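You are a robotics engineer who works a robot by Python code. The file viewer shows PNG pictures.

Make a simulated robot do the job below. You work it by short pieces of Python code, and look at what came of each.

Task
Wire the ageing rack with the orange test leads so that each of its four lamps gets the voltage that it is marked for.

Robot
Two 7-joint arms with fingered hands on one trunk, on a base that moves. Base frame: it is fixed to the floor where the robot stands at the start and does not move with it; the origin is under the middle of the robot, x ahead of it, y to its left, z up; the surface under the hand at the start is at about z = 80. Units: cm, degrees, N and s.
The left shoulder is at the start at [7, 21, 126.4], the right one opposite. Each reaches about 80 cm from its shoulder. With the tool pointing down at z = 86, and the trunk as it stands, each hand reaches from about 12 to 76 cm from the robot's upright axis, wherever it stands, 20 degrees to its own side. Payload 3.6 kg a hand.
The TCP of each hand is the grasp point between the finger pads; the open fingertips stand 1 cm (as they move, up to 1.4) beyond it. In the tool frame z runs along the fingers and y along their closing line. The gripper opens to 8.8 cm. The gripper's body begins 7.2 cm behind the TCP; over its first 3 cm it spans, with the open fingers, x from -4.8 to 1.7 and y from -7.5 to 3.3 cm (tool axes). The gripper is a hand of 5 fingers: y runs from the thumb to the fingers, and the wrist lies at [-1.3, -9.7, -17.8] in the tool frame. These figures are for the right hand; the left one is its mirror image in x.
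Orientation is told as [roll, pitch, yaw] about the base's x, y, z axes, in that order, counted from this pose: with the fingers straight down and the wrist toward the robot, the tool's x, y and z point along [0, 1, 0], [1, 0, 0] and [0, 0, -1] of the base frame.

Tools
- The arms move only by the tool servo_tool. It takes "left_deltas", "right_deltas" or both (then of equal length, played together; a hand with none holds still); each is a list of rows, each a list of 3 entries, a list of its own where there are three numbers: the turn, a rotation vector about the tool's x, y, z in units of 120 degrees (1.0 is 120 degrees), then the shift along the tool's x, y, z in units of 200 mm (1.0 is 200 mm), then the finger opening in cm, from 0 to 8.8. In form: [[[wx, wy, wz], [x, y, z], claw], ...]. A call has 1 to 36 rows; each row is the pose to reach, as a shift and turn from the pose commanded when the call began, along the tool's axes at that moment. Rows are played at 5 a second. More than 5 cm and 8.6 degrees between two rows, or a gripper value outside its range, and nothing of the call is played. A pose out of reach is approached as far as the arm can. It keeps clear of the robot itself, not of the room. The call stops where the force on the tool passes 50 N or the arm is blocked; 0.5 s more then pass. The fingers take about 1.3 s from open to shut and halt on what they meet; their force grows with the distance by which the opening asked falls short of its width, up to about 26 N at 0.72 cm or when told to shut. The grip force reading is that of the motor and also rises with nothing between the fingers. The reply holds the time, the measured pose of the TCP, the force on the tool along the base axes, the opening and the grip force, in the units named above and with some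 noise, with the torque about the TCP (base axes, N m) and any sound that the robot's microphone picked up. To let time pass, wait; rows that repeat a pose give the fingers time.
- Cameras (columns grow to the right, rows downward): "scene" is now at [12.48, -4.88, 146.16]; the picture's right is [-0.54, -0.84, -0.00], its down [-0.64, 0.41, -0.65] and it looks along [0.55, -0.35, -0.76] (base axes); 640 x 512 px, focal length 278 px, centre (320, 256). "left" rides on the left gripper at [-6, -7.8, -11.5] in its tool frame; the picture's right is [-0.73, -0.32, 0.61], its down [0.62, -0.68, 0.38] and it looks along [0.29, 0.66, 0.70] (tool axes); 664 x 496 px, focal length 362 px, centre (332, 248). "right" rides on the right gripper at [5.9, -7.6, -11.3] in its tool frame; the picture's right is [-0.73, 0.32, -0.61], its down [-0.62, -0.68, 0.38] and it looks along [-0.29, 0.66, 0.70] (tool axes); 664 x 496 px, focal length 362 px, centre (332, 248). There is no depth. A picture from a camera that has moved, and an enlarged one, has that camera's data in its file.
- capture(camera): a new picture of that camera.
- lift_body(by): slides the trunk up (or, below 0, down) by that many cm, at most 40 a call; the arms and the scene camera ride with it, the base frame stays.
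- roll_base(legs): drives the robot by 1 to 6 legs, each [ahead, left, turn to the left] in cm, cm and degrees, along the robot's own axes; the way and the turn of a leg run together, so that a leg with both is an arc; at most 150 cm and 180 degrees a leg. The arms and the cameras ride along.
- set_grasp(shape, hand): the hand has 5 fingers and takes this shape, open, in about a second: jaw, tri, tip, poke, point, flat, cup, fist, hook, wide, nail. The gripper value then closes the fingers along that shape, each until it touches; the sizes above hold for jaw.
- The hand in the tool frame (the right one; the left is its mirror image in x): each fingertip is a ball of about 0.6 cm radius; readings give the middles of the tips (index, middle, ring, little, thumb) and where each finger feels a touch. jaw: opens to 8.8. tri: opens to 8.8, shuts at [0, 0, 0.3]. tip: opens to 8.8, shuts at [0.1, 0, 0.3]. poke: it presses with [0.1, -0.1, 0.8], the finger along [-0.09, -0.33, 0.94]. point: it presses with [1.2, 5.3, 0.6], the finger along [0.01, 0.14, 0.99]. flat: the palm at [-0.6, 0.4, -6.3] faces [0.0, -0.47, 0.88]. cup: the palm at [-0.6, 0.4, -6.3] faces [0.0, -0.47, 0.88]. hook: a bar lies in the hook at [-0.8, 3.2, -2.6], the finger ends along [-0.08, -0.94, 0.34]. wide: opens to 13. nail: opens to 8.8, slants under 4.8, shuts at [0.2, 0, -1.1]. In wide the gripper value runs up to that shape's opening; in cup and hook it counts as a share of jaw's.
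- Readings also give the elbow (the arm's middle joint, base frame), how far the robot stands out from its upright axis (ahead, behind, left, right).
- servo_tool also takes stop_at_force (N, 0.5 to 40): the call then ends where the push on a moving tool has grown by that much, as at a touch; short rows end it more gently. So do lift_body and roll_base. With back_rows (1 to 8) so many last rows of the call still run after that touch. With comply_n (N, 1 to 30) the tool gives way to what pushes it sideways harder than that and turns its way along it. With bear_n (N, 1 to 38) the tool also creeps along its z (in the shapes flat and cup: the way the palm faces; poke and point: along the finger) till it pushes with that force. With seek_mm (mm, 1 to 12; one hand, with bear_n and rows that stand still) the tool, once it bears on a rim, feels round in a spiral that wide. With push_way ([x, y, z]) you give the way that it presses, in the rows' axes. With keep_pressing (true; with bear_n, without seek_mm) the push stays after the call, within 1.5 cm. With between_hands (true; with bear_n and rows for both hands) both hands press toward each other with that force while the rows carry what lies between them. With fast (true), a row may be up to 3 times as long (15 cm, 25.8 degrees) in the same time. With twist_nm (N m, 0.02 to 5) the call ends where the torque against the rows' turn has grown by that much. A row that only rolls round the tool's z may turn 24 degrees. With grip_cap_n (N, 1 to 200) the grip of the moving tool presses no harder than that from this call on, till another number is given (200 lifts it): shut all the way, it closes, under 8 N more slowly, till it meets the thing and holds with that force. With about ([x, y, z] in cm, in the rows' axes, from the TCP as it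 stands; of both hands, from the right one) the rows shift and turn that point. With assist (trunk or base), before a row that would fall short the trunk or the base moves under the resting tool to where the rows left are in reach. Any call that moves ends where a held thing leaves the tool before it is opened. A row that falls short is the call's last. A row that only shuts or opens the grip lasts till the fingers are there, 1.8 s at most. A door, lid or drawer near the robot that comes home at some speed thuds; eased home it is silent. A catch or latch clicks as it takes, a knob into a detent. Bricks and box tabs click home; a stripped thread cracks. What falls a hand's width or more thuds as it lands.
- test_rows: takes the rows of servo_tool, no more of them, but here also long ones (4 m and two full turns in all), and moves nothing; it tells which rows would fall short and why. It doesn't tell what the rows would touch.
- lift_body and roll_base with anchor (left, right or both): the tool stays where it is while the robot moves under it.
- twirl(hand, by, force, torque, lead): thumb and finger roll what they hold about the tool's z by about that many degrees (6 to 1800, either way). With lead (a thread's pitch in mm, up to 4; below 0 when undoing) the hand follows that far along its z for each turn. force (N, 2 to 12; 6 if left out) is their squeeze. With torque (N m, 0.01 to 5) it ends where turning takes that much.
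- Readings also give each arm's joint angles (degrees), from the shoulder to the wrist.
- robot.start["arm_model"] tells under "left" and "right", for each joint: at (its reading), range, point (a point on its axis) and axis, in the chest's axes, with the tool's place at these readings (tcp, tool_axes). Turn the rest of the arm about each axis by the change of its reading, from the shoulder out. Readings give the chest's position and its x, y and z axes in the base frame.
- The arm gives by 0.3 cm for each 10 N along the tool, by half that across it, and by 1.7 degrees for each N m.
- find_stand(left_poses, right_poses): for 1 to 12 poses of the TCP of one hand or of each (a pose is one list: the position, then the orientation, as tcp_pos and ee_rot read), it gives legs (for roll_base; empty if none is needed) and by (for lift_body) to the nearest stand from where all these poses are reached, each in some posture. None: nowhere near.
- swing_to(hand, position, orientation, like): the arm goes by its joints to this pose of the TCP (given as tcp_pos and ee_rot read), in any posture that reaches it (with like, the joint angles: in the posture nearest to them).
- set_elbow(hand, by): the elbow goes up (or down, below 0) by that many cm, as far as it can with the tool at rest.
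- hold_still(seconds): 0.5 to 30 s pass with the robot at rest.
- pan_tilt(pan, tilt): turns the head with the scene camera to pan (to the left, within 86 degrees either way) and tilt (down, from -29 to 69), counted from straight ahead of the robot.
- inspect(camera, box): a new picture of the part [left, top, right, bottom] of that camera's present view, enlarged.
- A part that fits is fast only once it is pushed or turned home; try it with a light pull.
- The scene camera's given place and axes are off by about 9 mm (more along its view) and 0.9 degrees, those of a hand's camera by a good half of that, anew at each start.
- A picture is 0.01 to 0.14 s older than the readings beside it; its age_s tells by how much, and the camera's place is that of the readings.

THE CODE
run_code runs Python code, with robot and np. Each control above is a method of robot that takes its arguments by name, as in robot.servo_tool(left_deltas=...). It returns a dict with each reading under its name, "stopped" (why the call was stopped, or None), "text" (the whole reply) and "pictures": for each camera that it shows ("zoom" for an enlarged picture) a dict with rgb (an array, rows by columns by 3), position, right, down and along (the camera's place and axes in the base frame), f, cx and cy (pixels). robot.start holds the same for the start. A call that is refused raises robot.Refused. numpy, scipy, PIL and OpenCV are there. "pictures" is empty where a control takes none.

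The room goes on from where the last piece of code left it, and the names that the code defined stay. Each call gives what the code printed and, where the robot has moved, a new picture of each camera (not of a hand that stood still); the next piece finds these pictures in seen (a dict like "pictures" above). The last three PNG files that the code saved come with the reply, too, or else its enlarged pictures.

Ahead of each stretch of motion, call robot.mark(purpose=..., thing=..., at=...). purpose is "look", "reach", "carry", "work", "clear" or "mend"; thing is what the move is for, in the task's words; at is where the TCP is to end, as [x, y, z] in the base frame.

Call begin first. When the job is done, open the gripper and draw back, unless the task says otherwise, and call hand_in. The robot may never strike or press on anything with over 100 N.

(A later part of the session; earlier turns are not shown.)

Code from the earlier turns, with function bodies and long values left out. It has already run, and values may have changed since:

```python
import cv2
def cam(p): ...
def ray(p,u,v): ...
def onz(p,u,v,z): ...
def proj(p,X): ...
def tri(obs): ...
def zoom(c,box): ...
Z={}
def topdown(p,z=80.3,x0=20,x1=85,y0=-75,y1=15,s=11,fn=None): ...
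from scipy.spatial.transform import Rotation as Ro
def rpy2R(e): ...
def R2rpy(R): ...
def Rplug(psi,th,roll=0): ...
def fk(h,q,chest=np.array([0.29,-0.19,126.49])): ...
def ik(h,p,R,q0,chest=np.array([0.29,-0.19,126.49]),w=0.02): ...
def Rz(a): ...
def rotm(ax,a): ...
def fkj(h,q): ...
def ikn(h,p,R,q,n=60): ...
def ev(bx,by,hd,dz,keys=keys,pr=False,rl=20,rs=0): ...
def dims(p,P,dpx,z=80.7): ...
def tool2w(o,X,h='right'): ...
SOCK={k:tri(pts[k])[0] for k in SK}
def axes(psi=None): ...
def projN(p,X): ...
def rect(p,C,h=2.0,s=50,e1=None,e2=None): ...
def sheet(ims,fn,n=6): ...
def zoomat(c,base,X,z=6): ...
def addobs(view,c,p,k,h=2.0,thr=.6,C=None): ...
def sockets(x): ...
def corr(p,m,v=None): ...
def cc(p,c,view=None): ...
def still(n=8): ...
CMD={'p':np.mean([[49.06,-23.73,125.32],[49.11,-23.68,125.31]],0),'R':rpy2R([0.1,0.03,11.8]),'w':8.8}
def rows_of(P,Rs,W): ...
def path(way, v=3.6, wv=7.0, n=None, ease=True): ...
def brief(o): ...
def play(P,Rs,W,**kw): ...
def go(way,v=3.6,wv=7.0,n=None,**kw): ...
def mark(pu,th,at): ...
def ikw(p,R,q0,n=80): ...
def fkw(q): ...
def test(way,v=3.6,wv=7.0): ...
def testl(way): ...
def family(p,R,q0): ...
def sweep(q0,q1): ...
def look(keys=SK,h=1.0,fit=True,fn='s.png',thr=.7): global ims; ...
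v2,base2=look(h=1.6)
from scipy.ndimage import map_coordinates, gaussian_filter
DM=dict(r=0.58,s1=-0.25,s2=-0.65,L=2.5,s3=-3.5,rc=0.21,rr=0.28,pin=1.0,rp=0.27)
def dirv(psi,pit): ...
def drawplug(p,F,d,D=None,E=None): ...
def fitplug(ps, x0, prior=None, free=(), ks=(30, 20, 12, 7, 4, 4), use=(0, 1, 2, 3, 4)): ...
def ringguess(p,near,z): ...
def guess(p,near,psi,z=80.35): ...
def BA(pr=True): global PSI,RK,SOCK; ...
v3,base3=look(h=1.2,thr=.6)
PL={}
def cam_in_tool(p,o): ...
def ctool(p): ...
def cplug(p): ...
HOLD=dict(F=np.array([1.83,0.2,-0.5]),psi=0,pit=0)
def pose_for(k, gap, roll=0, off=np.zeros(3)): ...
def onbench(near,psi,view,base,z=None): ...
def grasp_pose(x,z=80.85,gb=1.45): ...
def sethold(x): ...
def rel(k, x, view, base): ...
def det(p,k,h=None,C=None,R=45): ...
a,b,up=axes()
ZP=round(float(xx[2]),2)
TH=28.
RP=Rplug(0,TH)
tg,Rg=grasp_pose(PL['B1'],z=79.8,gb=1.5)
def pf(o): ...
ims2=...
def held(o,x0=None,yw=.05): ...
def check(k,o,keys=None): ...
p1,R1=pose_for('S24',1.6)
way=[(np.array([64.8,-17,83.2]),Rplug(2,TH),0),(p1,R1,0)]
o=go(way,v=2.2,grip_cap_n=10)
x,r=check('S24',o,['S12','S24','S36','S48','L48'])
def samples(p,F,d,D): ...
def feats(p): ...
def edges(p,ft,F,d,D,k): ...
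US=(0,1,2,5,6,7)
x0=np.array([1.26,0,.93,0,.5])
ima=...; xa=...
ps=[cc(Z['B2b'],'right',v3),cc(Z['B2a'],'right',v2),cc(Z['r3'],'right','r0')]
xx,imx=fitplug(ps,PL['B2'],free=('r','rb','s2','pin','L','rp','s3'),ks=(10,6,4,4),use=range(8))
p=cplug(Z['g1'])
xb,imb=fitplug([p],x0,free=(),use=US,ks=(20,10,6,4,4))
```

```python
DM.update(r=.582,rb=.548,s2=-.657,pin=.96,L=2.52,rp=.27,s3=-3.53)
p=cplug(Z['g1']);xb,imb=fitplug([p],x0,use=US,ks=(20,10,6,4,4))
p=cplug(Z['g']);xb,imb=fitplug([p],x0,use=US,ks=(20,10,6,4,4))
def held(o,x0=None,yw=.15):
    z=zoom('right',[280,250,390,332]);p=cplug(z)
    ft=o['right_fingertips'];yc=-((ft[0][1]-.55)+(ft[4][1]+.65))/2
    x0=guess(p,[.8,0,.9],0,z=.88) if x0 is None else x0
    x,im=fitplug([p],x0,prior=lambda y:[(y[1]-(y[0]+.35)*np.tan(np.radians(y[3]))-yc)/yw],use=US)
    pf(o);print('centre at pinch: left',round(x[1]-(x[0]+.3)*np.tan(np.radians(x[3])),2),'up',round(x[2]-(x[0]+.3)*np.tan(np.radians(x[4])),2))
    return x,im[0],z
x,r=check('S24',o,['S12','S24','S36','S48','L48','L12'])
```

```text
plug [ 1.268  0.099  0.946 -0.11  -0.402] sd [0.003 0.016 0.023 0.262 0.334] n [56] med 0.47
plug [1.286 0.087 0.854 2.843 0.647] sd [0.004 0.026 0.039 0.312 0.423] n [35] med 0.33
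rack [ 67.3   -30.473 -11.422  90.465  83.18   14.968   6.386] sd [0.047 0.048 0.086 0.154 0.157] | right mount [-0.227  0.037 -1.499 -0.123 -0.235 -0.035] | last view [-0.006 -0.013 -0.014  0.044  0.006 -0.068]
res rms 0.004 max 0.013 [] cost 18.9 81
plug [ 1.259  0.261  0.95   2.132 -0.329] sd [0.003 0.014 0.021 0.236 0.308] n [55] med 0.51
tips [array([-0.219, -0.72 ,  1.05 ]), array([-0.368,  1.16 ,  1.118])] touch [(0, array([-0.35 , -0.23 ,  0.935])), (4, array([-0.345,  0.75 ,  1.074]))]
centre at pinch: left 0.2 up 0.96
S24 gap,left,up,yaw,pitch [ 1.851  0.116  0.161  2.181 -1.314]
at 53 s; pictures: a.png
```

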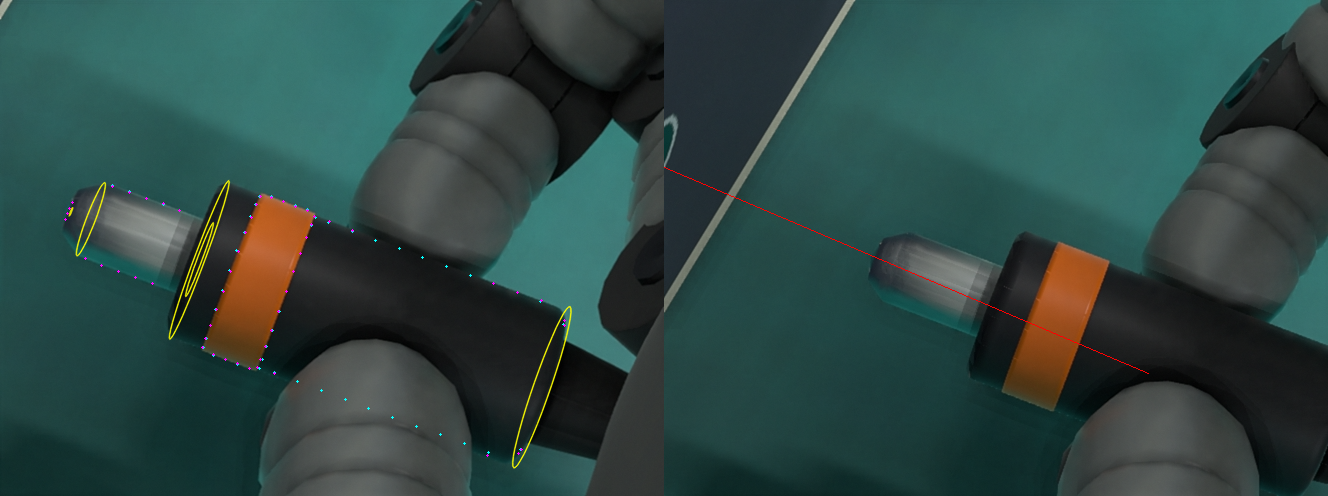

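```python
def correct(x,r,gap,ang=1.):
    a,b,up=axes();Rw=CMD['R']@RP.T;tip=CMD['p']+Rw@(x[:3]+DM['pin']*dirv(*x[3:5]))
    Q=Ro.from_rotvec(np.radians(ang*(-r[3]*up+r[4]*b))).as_matrix()
    return tip+Q@(CMD['p']-tip)+(r[0]-gap)*a-r[1]*b-r[2]*up,Q@CMD['R']
p1,R1=correct(x,r,.2,.8)
mark('carry','orange test lead (24 V), first plug',p1)
o=go([(p1,R1,0)],v=.7,grip_cap_n=10)
x,r=check('S24',o,['S12','S24','S36','L48','L12'])
```

```text
t 54.6 stop: None | tcp [65.69, -27.22, 82.15] [28.0, 0.2, -103.3] F [0.5, -0.1, 0.3] M [0.01, 0.01, 0.01] w 0.59 g 4.3 q [18.6, 20.0, 2.1, 55.4, -27.9, -66.2, 127.3]
   >> right joints allow a turn about the tool's z of: [60.0, -100.0]
rack [ 67.311 -30.475 -11.406  90.441  83.157  14.969   6.387] sd [0.046 0.047 0.086 0.152 0.155] | right mount [-0.228  0.055 -1.478 -0.113 -0.241 -0.047] | last view [-0.097 -0.001 -0.014 -0.007  0.045  0.006]
res rms 0.004 max 0.013 [] cost 20.4 86
plug [1.261 0.29  0.965 2.578 0.299] sd [0.003 0.028 0.042 0.337 0.47 ] n [55] med 0.48
tips [array([-0.219, -0.72 ,  1.05 ]), array([-0.368,  1.16 ,  1.118])] touch [(0, array([-0.338, -0.32 ,  0.976])), (4, array([-0.363,  0.75 ,  1.109]))]
centre at pinch: left 0.22 up 0.96
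S24 gap,left,up,yaw,pitch [0.191 0.04  0.107 0.647 0.197]
at 55 s; pictures: scene, right, a.png
```

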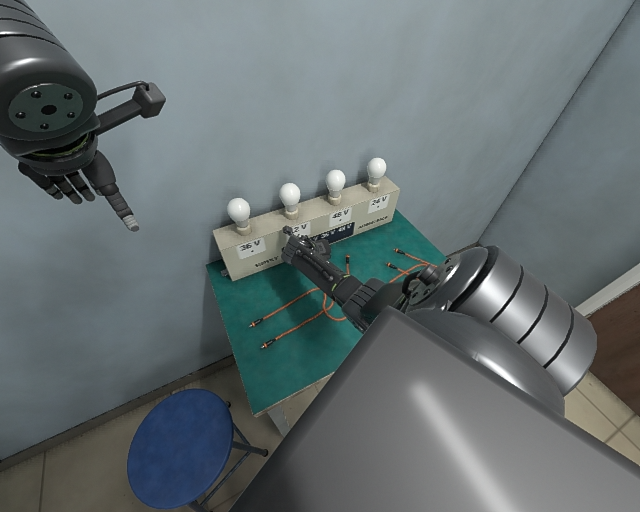

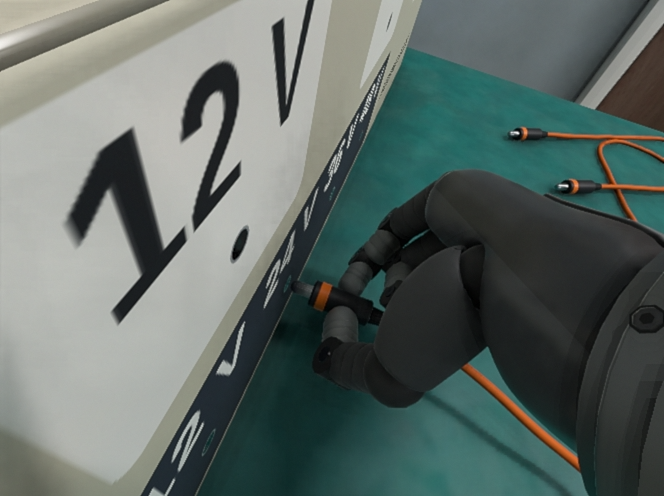

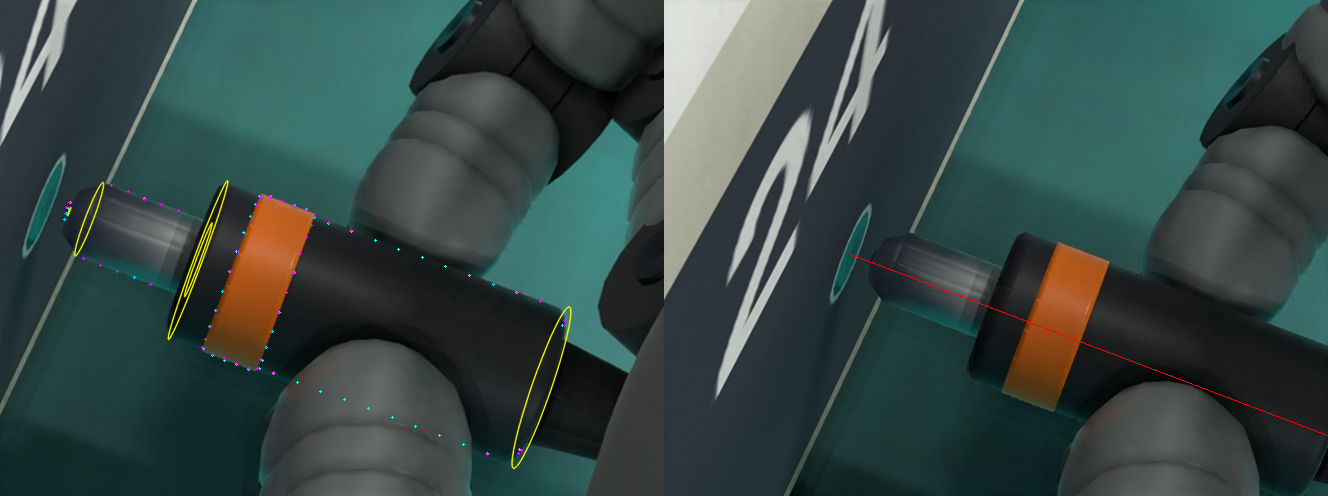

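```python
r[1:3]*=.7
p1,R1=correct(x,r,-.35,0)
mark('work','orange test lead (24 V), first plug into the 24 V supply socket',p1)
pm=p1-.5*a
o=play([pm,pm+.17*a,pm+.34*a,p1],[R1]*4,[0]*4,grip_cap_n=10,stop_at_force=3)
x,r=check('S24',o,['S12','S24','S36','L48','L12'])
```

```text
t 56.0 stop: None | tcp [66.04, -27.4, 82.32] [28.0, 0.1, -103.3] F [-2.5, 0.6, -0.5] M [-0.03, -0.03, 0.03] w 0.59 g 8.9 q [20.0, 20.1, 2.0, 53.3, -28.1, -65.3, 127.4]
   >> right joints allow a turn about the tool's z of: [50.0, -90.0]
rack [ 67.316 -30.48  -11.399  90.425  83.141  14.97    6.387] sd [0.046 0.047 0.085 0.15  0.153] | right mount [-0.23   0.067 -1.464 -0.113 -0.241 -0.051] | last view [-0.042  0.039 -0.037  0.017  0.03  -0.029]
res rms 0.004 max 0.013 [] cost 21.2 89
plug [ 1.157  0.326  0.877  5.202 -0.715] sd [0.004 0.036 0.054 0.363 0.562] n [52] med 0.43
tips [array([-0.219, -0.72 ,  1.05 ]), array([-0.556,  1.24 ,  1.131])] touch [(0, array([-0.248, -0.33 ,  0.978])), (4, array([-0.354,  0.82 ,  1.092]))]
centre at pinch: left 0.19 up 0.9
S24 gap,left,up,yaw,pitch [-0.172 -0.    -0.006  3.266 -0.79 ]
at 56 s; pictures: scene, right, a.png
```

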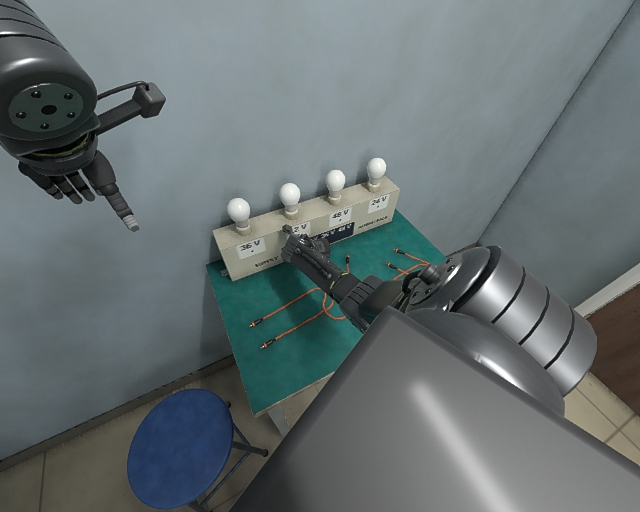

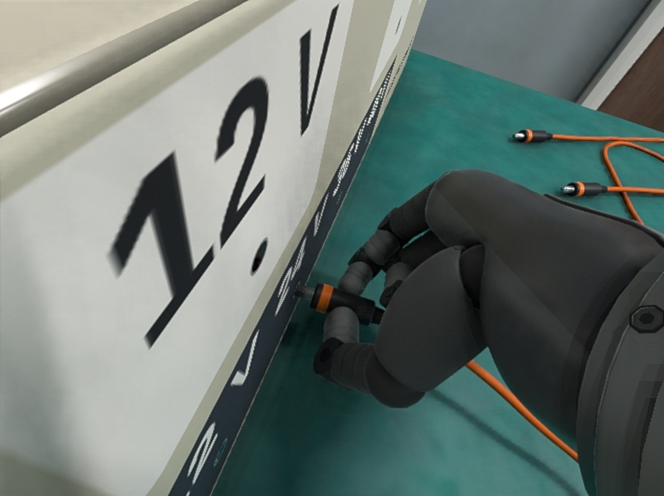

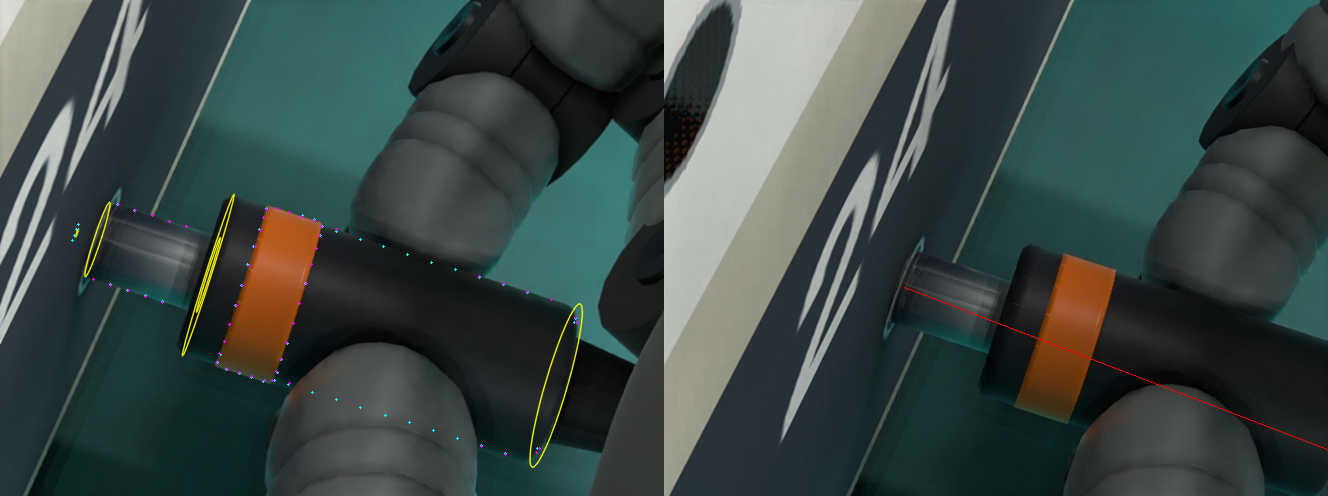

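```python
r[1:3]=0
p1,R1=correct(x,r,r[0]-.25,1.2);p0=CMD['p'].copy()
o=play([p1-.25*a,p1-.12*a,p1],[R1]*3,[0]*3,grip_cap_n=12,stop_at_force=5)
x,r=check('S24',o,['S12','L12','L48'])
```

```text
t 57.0 stop: None | tcp [66.16, -27.42, 82.14] [29.0, 0.2, -107.2] F [-4.7, -1.3, -0.1] M [0.01, -0.05, -0.06] w 0.54 g 11.5 q [22.4, 19.1, 2.1, 49.6, -30.5, -66.3, 131.8]
   >> right joints allow a turn about the tool's z of: [50.0, -100.0]
rack [ 67.32  -30.484 -11.394  90.414  83.129  14.971   6.388] sd [0.046 0.046 0.084 0.149 0.152] | right mount [-0.229  0.076 -1.453 -0.111 -0.245 -0.053] | last view [-0.044  0.018 -0.023  0.007 -0.004 -0.016]
res rms 0.004 max 0.013 [] cost 21.5 92
plug [1.178 0.358 0.972 8.537 1.014] sd [0.002 0.015 0.022 0.22  0.304] n [57] med 0.4
tips [array([ 0.042, -0.74 ,  1.2  ]), array([-0.444,  1.09 ,  1.134])] touch [(0, array([ 0.292, -0.3  ,  1.027])), (4, array([-0.143,  0.71 ,  0.887]))]
centre at pinch: left 0.14 up 0.95
S24 gap,left,up,yaw,pitch [-0.314  0.021  0.024  2.556  1.862]
at 57 s; pictures: scene, right, a.png
```

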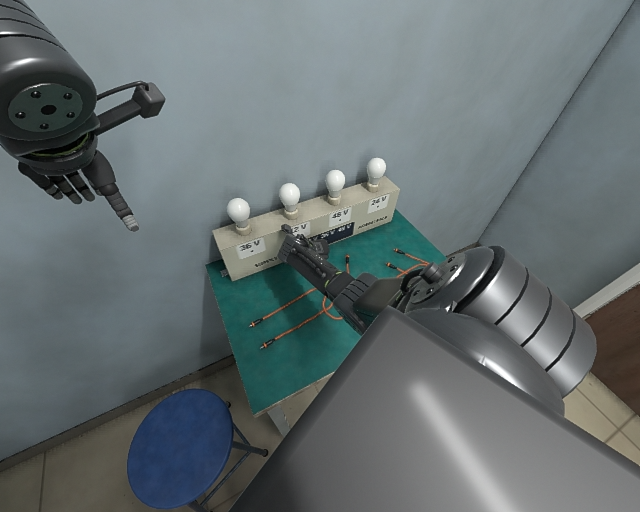

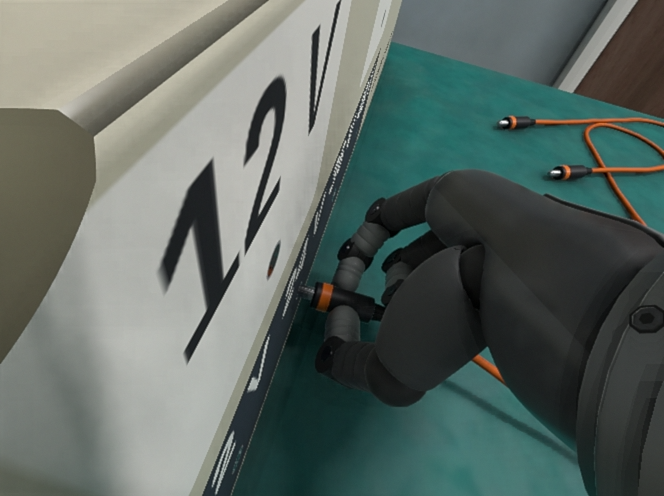

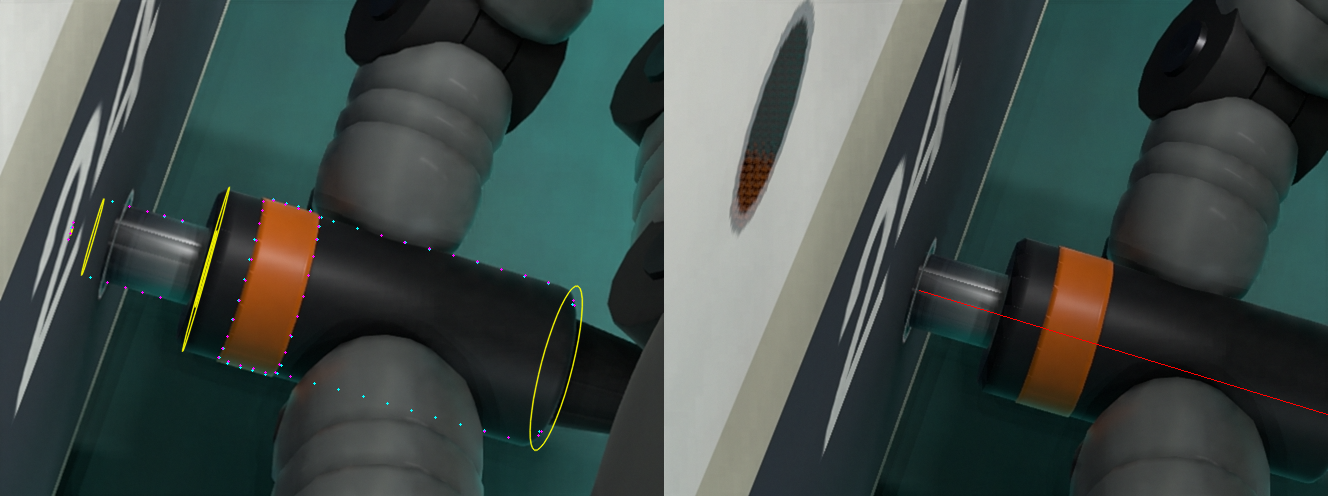

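```python
p0=CMD['p'].copy();R1=CMD['R'];p1=p0+.08*b+.04*up
o=play([p1+.1*a,p1+.2*a,p1+.3*a],[R1]*3,[0]*3,grip_cap_n=10,stop_at_force=6)
x,r=check('S24',o,['S12','L12','L48'])
```

```text
t 58.2 stop: None | tcp [66.79, -27.3, 82.16] [29.1, 0.3, -107.3] F [-4.1, 1.4, 1.4] M [0.02, -0.03, 0.04] w 0.54 g 10.2 q [23.6, 19.0, 1.8, 47.9, -30.8, -65.7, 132.0]
   >> right joints allow a turn about the tool's z of: [40.0, -100.0]
rack [ 67.318 -30.481 -11.398  90.416  83.13   14.973   6.388] sd [0.045 0.046 0.084 0.148 0.151] | right mount [-0.231  0.073 -1.463 -0.108 -0.243 -0.051] | last view [ 0.035  0.001  0.092 -0.057  0.004  0.025]
res rms 0.004 max 0.013 [] cost 22.8 94
plug [ 0.781 -0.336  0.138 -4.858 -9.325] sd [0.004 0.024 0.035 0.348 0.414] n [35] med 0.33
tips [array([-0.228, -0.64 ,  1.046]), array([-0.388,  1.14 ,  1.198])] touch [(0, array([-0.17 , -0.38 ,  1.065])), (4, array([-0.182,  0.72 ,  1.002]))]
centre at pinch: left -0.24 up 0.32
S24 gap,left,up,yaw,pitch [ -0.317  -0.648  -0.925 -10.674  -8.515]
at 58 s; pictures: scene, right, a.png
```

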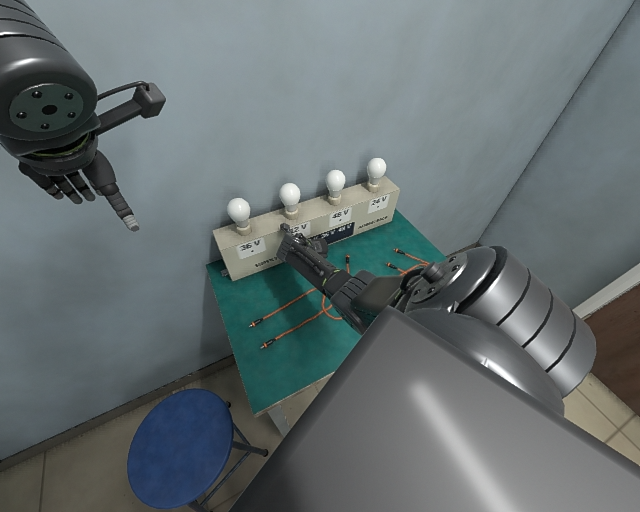

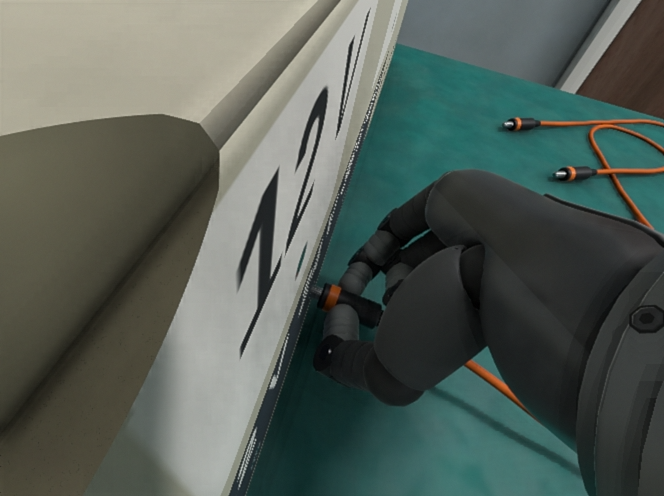

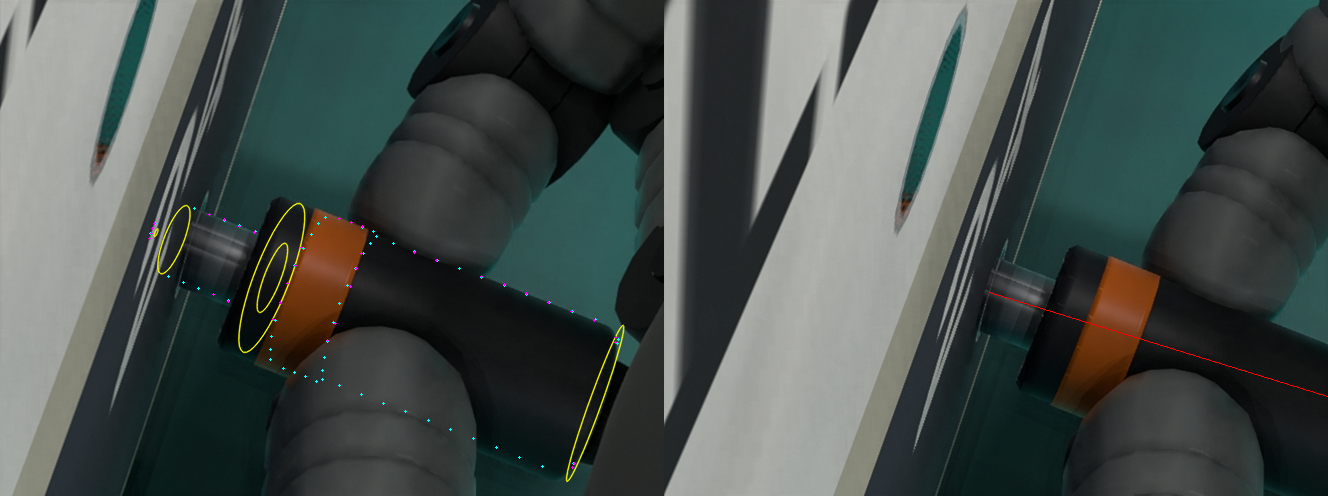

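```python
def inhand(k,view,base,depth):
    # where a plug lying on the socket's axis at that depth would be, in the hand's plug frame
    cw=cc(base,'right',view);cp=cplug(base);a,b,up=axes()
    Rc=np.stack([cw[n] for n in('right','down','along')],1)@np.stack([cp[n] for n in('right','down','along')],1).T
    F=cp['position']+Rc.T@(SOCK[k]+(depth-DM['pin'])*a-cw['position']);d=Rc.T@a
    return np.r_[F,np.degrees(np.arctan2(d[1],d[0])),np.degrees(np.arcsin(d[2]))],Rc
def check_in(k,o,keys,depth,box=(280,250,390,332)):
    v,base=look(keys,thr=.75,fn=None)
    z=zoom('right',list(box));p=cplug(z);best=None
    O=feats(p)[0]
    for dp in np.arange(depth-.5,depth+.51,.04):
        x0,_=inhand(k,v,base,dp);X=samples(p,x0[:3],dirv(*x0[3:5]),{**DM,'s1':-.33,'s2':-.58})[0][:22];u,w=projN(p,X)
        s_=map_coordinates(O,[w,u],order=1).mean()
        if best is None or s_>best[0]: best=(s_,x0)
    x0=best[1];d0=dirv(*x0[3:5])
    def pri(y):
        d=dirv(*y[3:5]);t=((x0[:3]+(DM['pin']-depth)*d0-y[:3])@d0);e=y[:3]+t*d-(x0[:3]+(DM['pin']-depth)*d0)
        return list((e-(e@d0)*d0)/.03)
    x,im=fitplug([p],x0,prior=pri,use=(0,1,2,6),ks=(12,8,5,4));pf(o);r=rel(k,x,v,base);sheet(im,'a.png');return x,r
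x,r=check_in('S24',o,['S12','L12','L48'],.5)
```

```text
rack [ 67.317 -30.479 -11.402  90.417  83.13   14.974   6.389] sd [0.045 0.046 0.083 0.147 0.15 ] | right mount [-0.232  0.071 -1.472 -0.105 -0.241 -0.05 ] | last view [ 0.034  0.008  0.082 -0.055  0.004  0.027]
res rms 0.004 max 0.012 [] cost 23.8 96
plug [0.908 0.142 0.892 3.876 3.234] sd [0.004 0.026 0.027 0.372 0.491] n [23] med 0.28
tips [array([-0.228, -0.64 ,  1.046]), array([-0.388,  1.14 ,  1.198])] touch [(0, array([-0.17 , -0.38 ,  1.065])), (4, array([-0.182,  0.72 ,  1.002]))]
S24 gap,left,up,yaw,pitch [-0.503 -0.038  0.032 -1.964  4.059]
at 58 s; pictures: a.png
```

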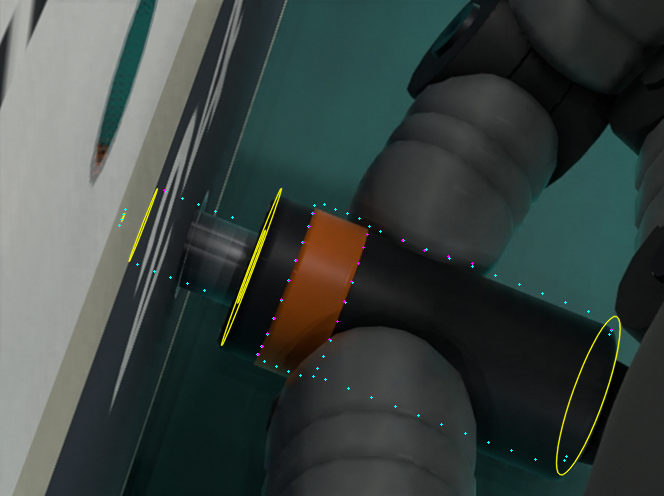

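```python
p0=CMD['p'].copy();R0_=CMD['R'];R1=Rz(4)@R0_;p1=p0-.08*up
o=play([p1+.05*a,p1+.2*a,p1+.35*a,p1+.5*a],[Rz(2)@R0_,R1,R1,R1],[0]*4,grip_cap_n=15,stop_at_force=8)
x,r=check_in('S24',o,['S12','L12','L48'],.8)
```

```text
t 59.5 stop: None | tcp [66.82, -27.28, 82.12] [29.0, 0.1, -103.3] F [-12.1, 3.4, 1.2] M [-0.02, -0.12, 0.03] w 0.45 g 14.9 q [22.3, 19.8, 1.5, 49.4, -29.4, -63.2, 128.9]
   >> right joints allow a turn about the tool's z of: [40.0, -90.0]
rack [ 67.323 -30.482 -11.393  90.402  83.115  14.976   6.39 ] sd [0.045 0.046 0.083 0.147 0.149] | right mount [-0.23   0.081 -1.462 -0.105 -0.248 -0.053] | last view [-0.099  0.01  -0.005  0.017 -0.006 -0.048]
res rms 0.004 max 0.013 [] cost 25.0 99
plug [ 0.8    0.178  0.901 -0.119  1.701] sd [0.004 0.02  0.028 0.362 0.438] n [41] med 0.41
tips [array([-0.228, -0.64 ,  1.046]), array([-0.405,  1.12 ,  1.166])] touch [(0, array([-0.083, -0.39 ,  0.987])), (4, array([-0.175,  0.71 ,  0.926]))]
S24 gap,left,up,yaw,pitch [-0.512  0.034  0.028 -2.033  2.406]
at 60 s; pictures: scene, right, a.png
```

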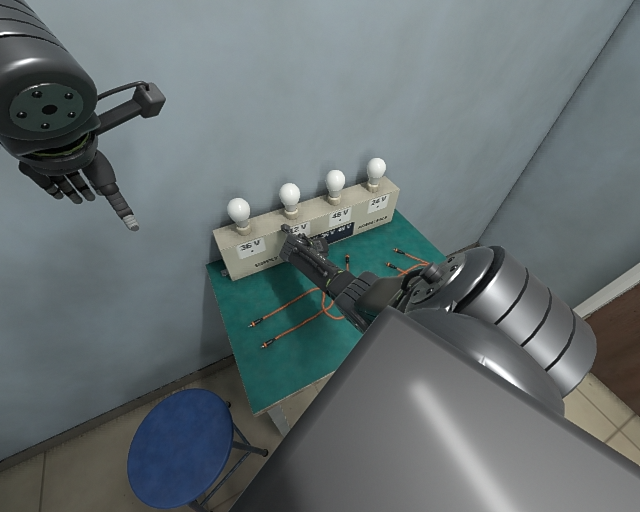

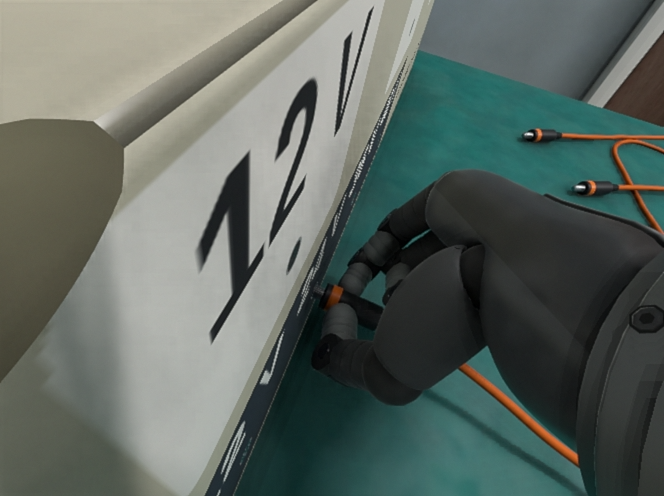

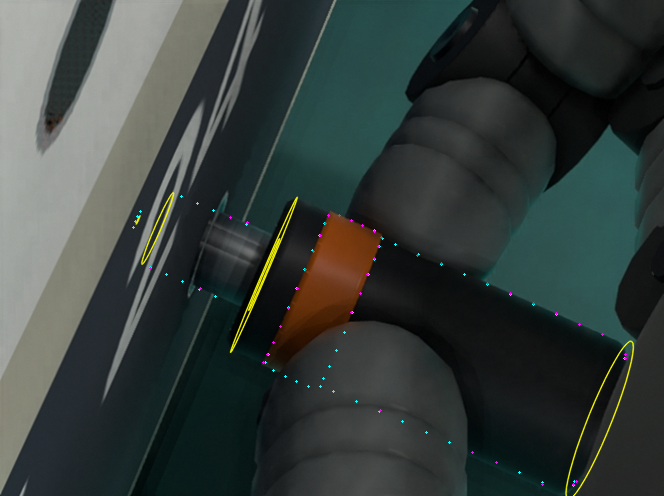

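```python
p0=CMD['p'].copy();R1=CMD['R'];p1=p0+.1*up-.07*b
o=play([p1,p1,p1+.1*a,p1+.2*a,p1+.3*a],[R1]*5,[0]*5,grip_cap_n=21,stop_at_force=9)
x,r=check_in('S24',o,['S12','L12','L48'],.7)
```

```text
t 61.0 stop: None | tcp [67.24, -27.43, 82.14] [29.0, 0.3, -103.2] F [-10.8, 1.4, -0.2] M [-0.01, -0.07, 0.02] w 0.47 g 20.4 q [23.3, 19.9, 1.4, 47.9, -29.5, -62.6, 129.0]
   >> right joints allow a turn about the tool's z of: [40.0, -90.0]
   >> heard: snap
rack [ 67.318 -30.483 -11.407  90.408  83.121  14.976   6.39 ] sd [0.045 0.046 0.083 0.147 0.149] | right mount [-0.236  0.077 -1.47  -0.103 -0.239 -0.044] | last view [ 0.115  0.077  0.022 -0.037 -0.005  0.037]
res rms 0.004 max 0.013 [] cost 27.2 101
plug [0.788 0.174 0.907 0.142 0.679] sd [0.004 0.018 0.024 0.368 0.447] n [37] med 0.39
tips [array([-0.228, -0.64 ,  1.046]), array([-0.405,  1.12 ,  1.166])] touch [(0, array([ 0.017, -0.41 ,  0.926])), (4, array([-0.162,  0.68 ,  0.944]))]
S24 gap,left,up,yaw,pitch [-0.906 -0.005  0.015 -1.754  1.481]
at 61 s; pictures: scene, right, a.png
```

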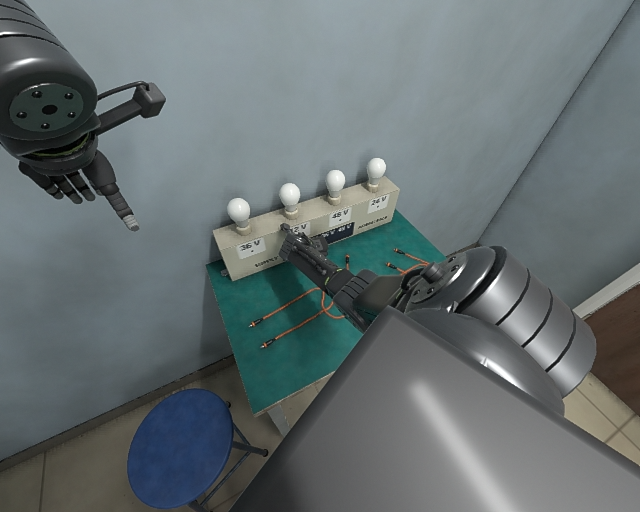

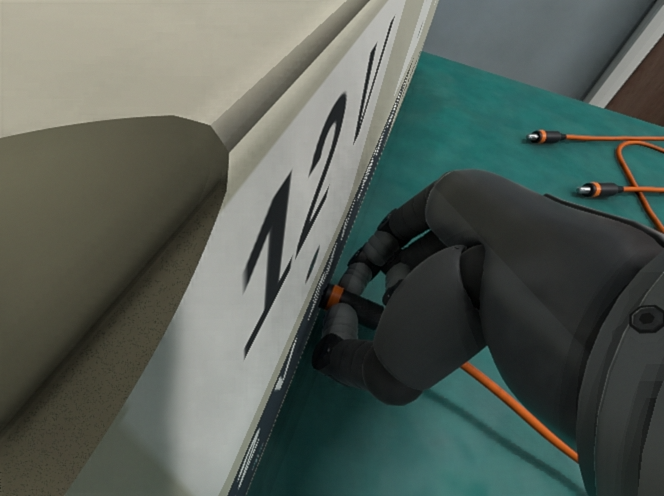

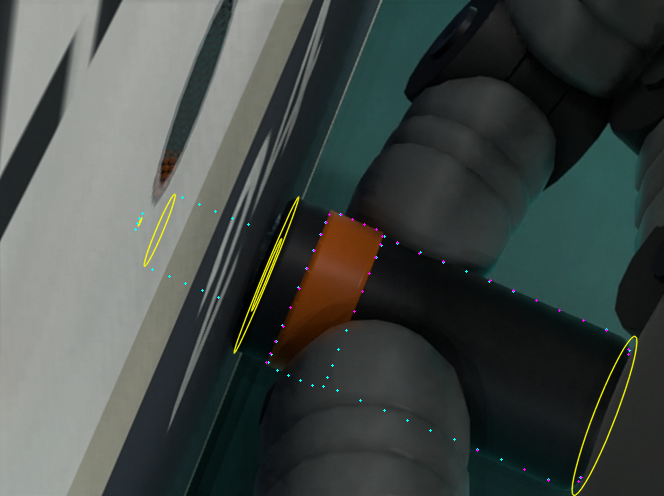

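```python
np.set_printoptions(precision=2)
def scene_plug(near,psi,show=True):
    base=robot.capture(camera='scene')['pictures']['scene'];bc=cc(base,'scene');near=np.array(near,float)
    p=cc(zoomat('scene',bc,near,6),'scene')
    try:
        x,im=fitplug([p],guess(p,near+1.0*dirv(psi,0),psi,ZP),prior=lambda y:[(y[2]-ZP)/.005,(y[4]-.5)/.3],use=(0,1,2,3,4),ks=(20,12,8,4,3))
    except Exception as e:
        print(e);return None,p['rgb']
    return x,im[0]
def smap(fn='top.png'):
    p=cc(zoom('scene',[200,180,460,388]),'scene');topdown(p,z=80.3,x0=25,x1=80,y0=-68,y1=10,s=12,fn=fn)
smap()
print(onz(cc(seen['scene'],'scene'),348,259,80.6))
x,im=scene_plug(onz(cc(seen['scene'],'scene'),348,260,80.6),-30);sheet([im],'a.png')
```

```text
[ 57.46 -34.81  80.6 ]
plug [ 58.64 -35.57  80.56 -41.52   0.5 ] sd [0.03 0.03 0.   0.96 0.29] n [65] med 0.16
at 61 s; pictures: top.png, a.png
```

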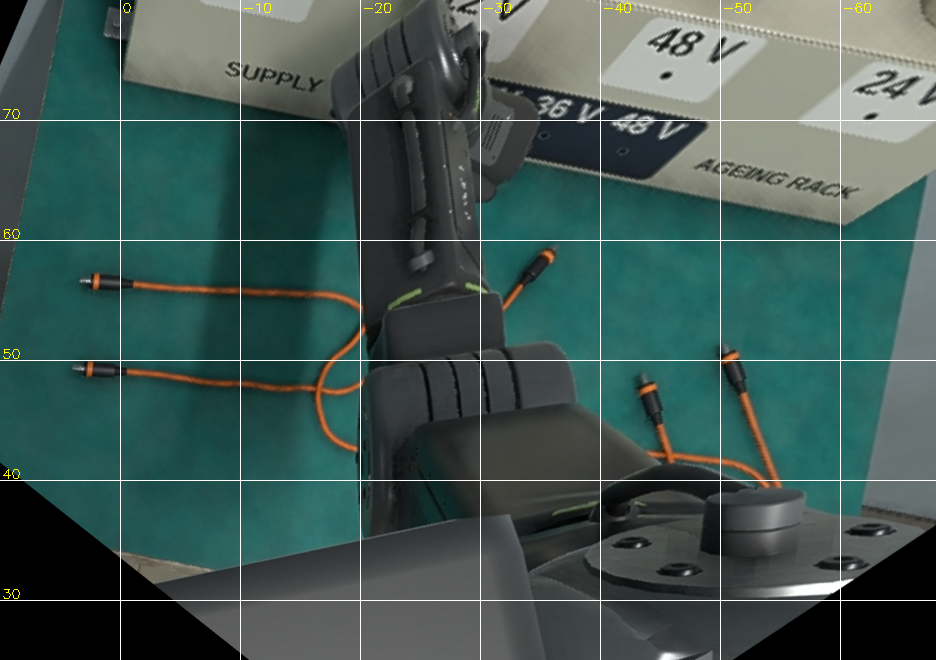

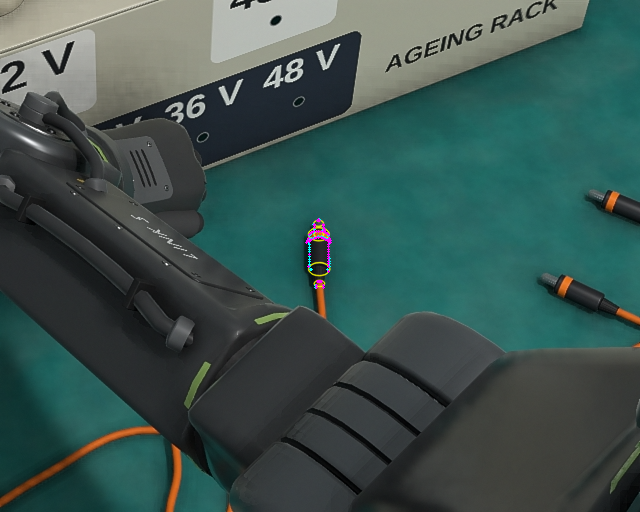

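```python
PL['B2']=x
def release_rows(w=2.4):
    p0=CMD['p'].copy();R=CMD['R'];a,b,up=axes()
    mark('clear','seated plug',p0-2*a+3*up)
    return play([p0-.25*a,p0-.25*a,p0-.6*a+.9*up],[R]*3,[0,w,w],grip_cap_n=10)
ZG=79.5
o=release_rows()
tg,Rg=grasp_pose(PL['B2'],z=ZG,gb=1.7)
pre=tg+[0,0,3.2]
way=[(CMD['p']-2.0*a+2.6*up,CMD['R'],2.4),(pre+[.3,.3,1.],Rg,2.4),(pre,Rg,2.4)]
test(way)
mark('reach','orange test lead (24 V), second plug',tg)
o=go(way,v=2.2,wv=6)
v,base=look(['S24','S36','S48','L48','L24'],thr=.75,fn=None)
def onbench(near,psi,view,base,z=None):
    z=z or ZP
    bc=cc(base,'right',view);near=np.array(near,float);d=np.linalg.norm(near-bc['position'])
    p=cc(zoomat('right',bc,near,float(np.clip(d/4.2,3,6))),'right',view)
    x,im=fitplug([p],guess(p,near+1.0*dirv(psi,0),psi,z),prior=lambda y:[(y[2]-z)/.005,(y[4]-.4)/.3],use=range(8))
    return x,im[0]
def mid(x): return x[:3]-1.25*dirv(x[3],0)
x,im=onbench(mid(PL['B2']),PL['B2'][3],v,base);sheet([im],'a.png');PL['B2']=x
```

```text
t 62.9 stop: None | tcp [66.96, -27.27, 83.08] [28.9, 0.2, -103.2] F [0.4, -1.0, 0.7] M [0.0, -0.01, 0.01] w 2.53 g 0.0 q [20.9, 20.1, 2.3, 53.5, -28.5, -65.4, 127.1]
   >> right joints allow a turn about the tool's z of: [50.0, -100.0]
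8 rows: every row is in reach
t 65.5 stop: None | tcp [57.57, -34.78, 82.73] [28.0, 0.0, -131.8] F [0.2, 0.1, 0.1] M [0.03, 0.01, -0.01] w 2.53 g 0.1 q [19.0, 12.6, 29.4, 57.0, -45.0, -75.2, 131.7]
   >> right joints allow a turn about the tool's z of: [110.0, -360.0]
rack [ 67.3  -30.48 -11.4   90.43  83.14  14.98   6.39] sd [0.04 0.04 0.08 0.14 0.15] | right mount [-0.22  0.08 -1.49 -0.1  -0.24 -0.05] | last view [ 0.06  0.09 -0.06  0.01  0.01  0.05]
res rms 0.004 max 0.013 [] cost 29.1 104
plug [ 58.65 -35.58  80.56 -41.66   0.31] sd [0.   0.   0.01 0.27 0.3 ] n [53] med 0.22
at 65 s; pictures: scene, right, a.png
```

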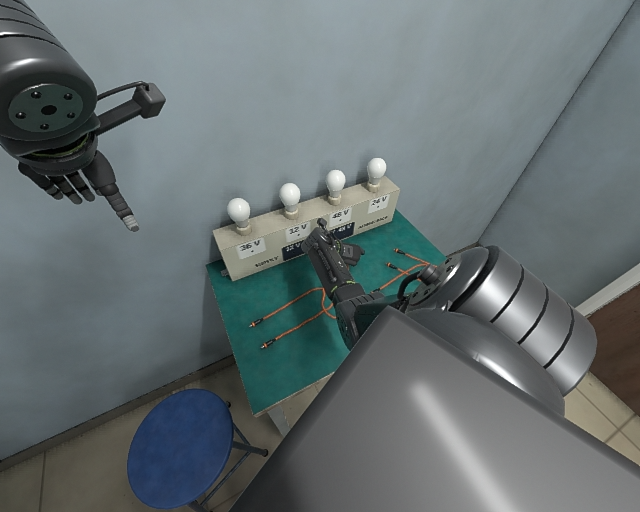

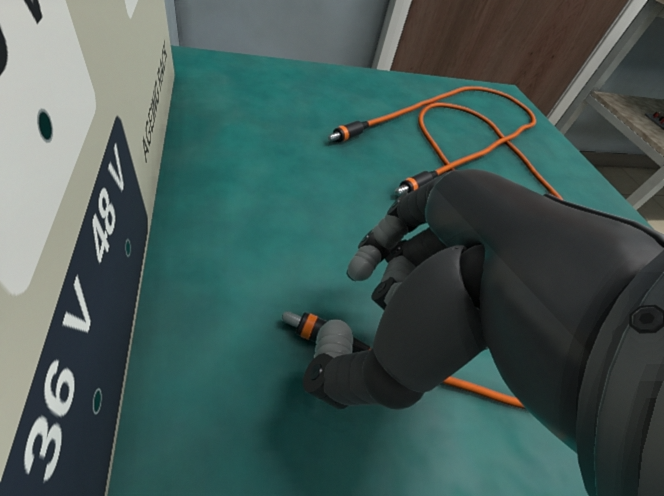

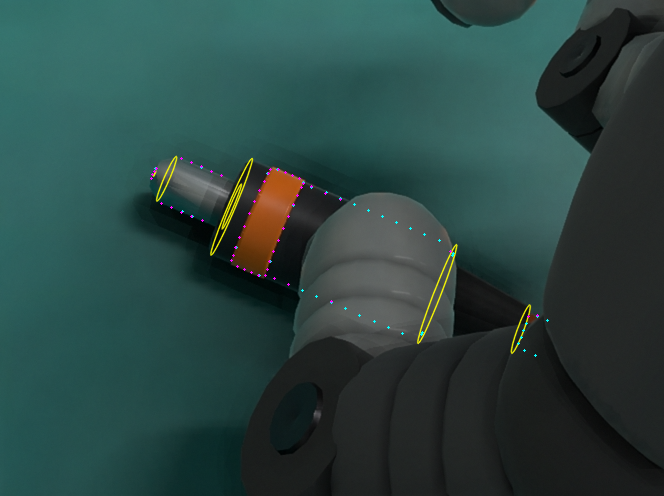

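```python
def grasp_pose(x,th=28,gb=1.7):
    psi=x[3];Rt=Rplug(0,th);pp=Rt@np.array([0.15,-0.1,-1.1]);t=x[:3]-gb*dirv(psi,0)-Rz(psi)@(pp*[1,1,0])
    t[2]=79.52+((RP@[-.22,-2.12,-.49])[2]-(Rt@[-.22,-2.12,-.49])[2]);return t,Rplug(psi,th)
def pick(x,name,th=28,gb=1.7,h0=None):
    tg,Rg=grasp_pose(x,th,gb);mark('reach',name,tg);h0=CMD['p'][2]-tg[2]
    hs=[h for h in(2.2,1.2,.55,.2,0) if h<h0-.4]
    o=play([tg+[0,0,h] for h in hs],[Rg]*len(hs),[2.3]*len(hs),stop_at_force=6);pf(o)
    if o['stopped']: return o,False
    o=play([tg,tg],[Rg]*2,[0,0],grip_cap_n=10);pf(o)
    t=o.get('right_touch');return o,bool(t and t[0] and t[4])
o,ok=pick(PL['B2'],'orange test lead (24 V), second plug',31,1.8)
if ok:
    tg=CMD['p'].copy();Rg=CMD['R']
    HOLD.update(F=np.array([1.55,.2,.95]),psi=0,pit=2.)
    p1,R1=pose_for('L24',2.0)
    way=[(tg+[0,0,1.2],Rg,0),(tg+[0,-2,5.],Rg,0),(p1-.5*a+2*b,R1,0),(p1,R1,0)]
    testl(way+[(pose_for('L24',-1.3)[0],R1,0)])
```

```text
t 67.3 stop: None | tcp [57.62, -34.79, 79.61] [31.1, -0.1, -131.7] F [-0.8, 0.4, 0.8] M [0.02, -0.03, 0.05] w 2.32 g 0.0 q [20.6, 13.6, 27.8, 46.6, -48.2, -68.3, 141.3]
   >> right joints allow a turn about the tool's z of: [110.0, -170.0]
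tips [array([-0.3 , -1.77,  1.01]), array([-0.32,  1.75,  1.02])] touch [(0, array([-0.41, -1.41,  0.34]))]
t 68.7 stop: None | tcp [57.58, -34.74, 79.56] [30.9, 0.1, -131.8] F [-0.5, 0.6, 0.7] M [0.03, -0.01, 0.0] w 0.71 g 10.1 q [20.5, 13.6, 27.9, 46.6, -48.1, -68.3, 141.3]
   >> right joints allow a turn about the tool's z of: [110.0, -170.0]
tips [array([-0.24, -0.8 ,  1.06]), array([-0.35,  1.13,  1.13])] touch [(0, array([-0.28, -0.37,  1.  ])), (4, array([-0.5 ,  0.8 ,  1.06]))]
every row is in reach
at 69 s; pictures: scene, right
```

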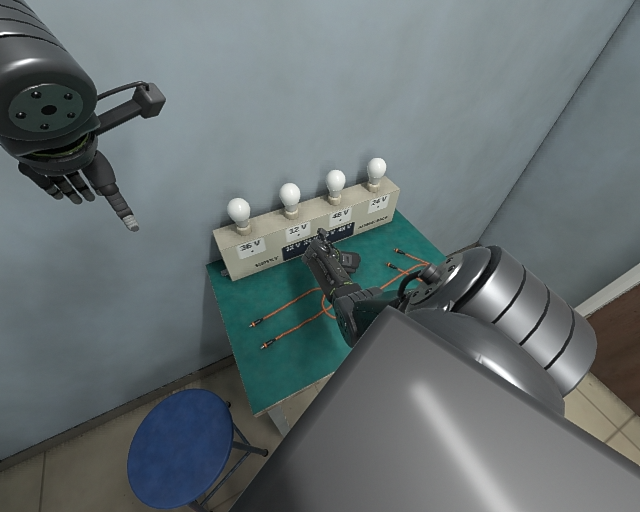

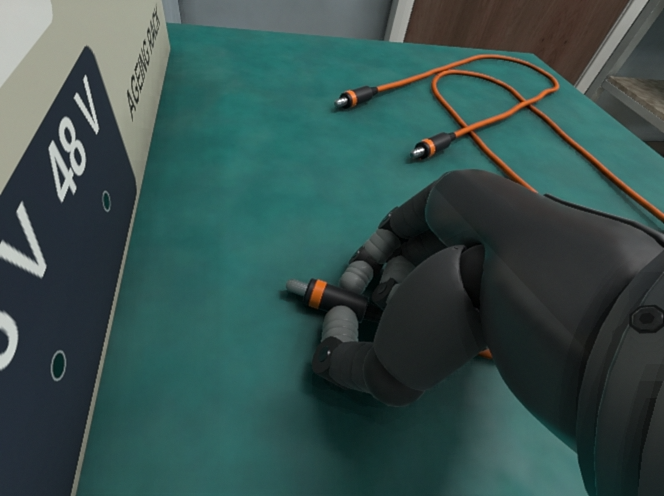

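```python
mark('carry','orange test lead (24 V), second plug',p1)
P,Rs,W=path(way,v=2.2,wv=6)
o=play([tg+[0,0,.3]]+list(P),[Rg]+list(Rs),[0]*(len(P)+1),grip_cap_n=10)
def held(o,x0=None,yw=.15):
    z=zoom('right',[272,250,386,335]);p=cplug(z)
    ft=o['right_fingertips'];yc=-((ft[0][1]-.55)+(ft[4][1]+.65))/2
    x0=guess(p,[1.,0,.9],0,z=.95) if x0 is None else x0
    pri=lambda y:[(y[1]-(y[0]+.35)*np.tan(np.radians(y[3]))-yc)/yw]
    x,im=fitplug([p],x0,prior=lambda y:[10*pri(y)[0]],use=(0,1,5),ks=(30,20,12))
    x,im=fitplug([p],x,prior=pri,use=US,ks=(14,10,7,4,4))
    pf(o);print('centre at pinch: left',round(x[1]-(x[0]+.3)*np.tan(np.radians(x[3])),2),'up',round(x[2]-(x[0]+.3)*np.tan(np.radians(x[4])),2))
    return x,im[0],z
x,r=check('L24',o,['L24','L48','S48'])
```

```text
t 72.1 stop: None | tcp [58.33, -51.93, 89.62] [26.2, 0.3, -101.5] F [-1.0, 0.3, -0.2] M [0.01, -0.01, 0.0] w 0.47 g 4.4 q [14.1, 33.7, 38.7, 52.4, -14.5, -50.9, 85.3]
   >> right joints allow a turn about the tool's z of: [40.0, -90.0]
rack [ 67.31 -30.48 -11.43  90.42  83.13  14.99   6.39] sd [0.04 0.04 0.07 0.14 0.15] | right mount [-0.24  0.08 -1.5  -0.11 -0.23 -0.03] | last view [ 0.05  0.08 -0.04  0.04 -0.02  0.02]
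res rms 0.004 max 0.015 [] cost 30.5 105
plug [1.52 0.3  0.9  2.64 3.83] sd [0.   0.02 0.03 0.4  0.58] n [63] med 0.33
plug [1.51 0.39 1.05 2.31 3.  ] sd [0.   0.02 0.03 0.28 0.4 ] n [58] med 0.61
tips [array([-0.2 , -0.69,  1.02]), array([-0.29,  1.24,  1.03])] touch [(0, array([-0.14, -0.25,  1.03])), (4, array([-0.36,  0.77,  1.06]))]
centre at pinch: left 0.32 up 0.95
L24 gap,left,up,yaw,pitch [2.18 0.26 0.2  2.19 0.86]
at 72 s; pictures: scene, right, a.png
```

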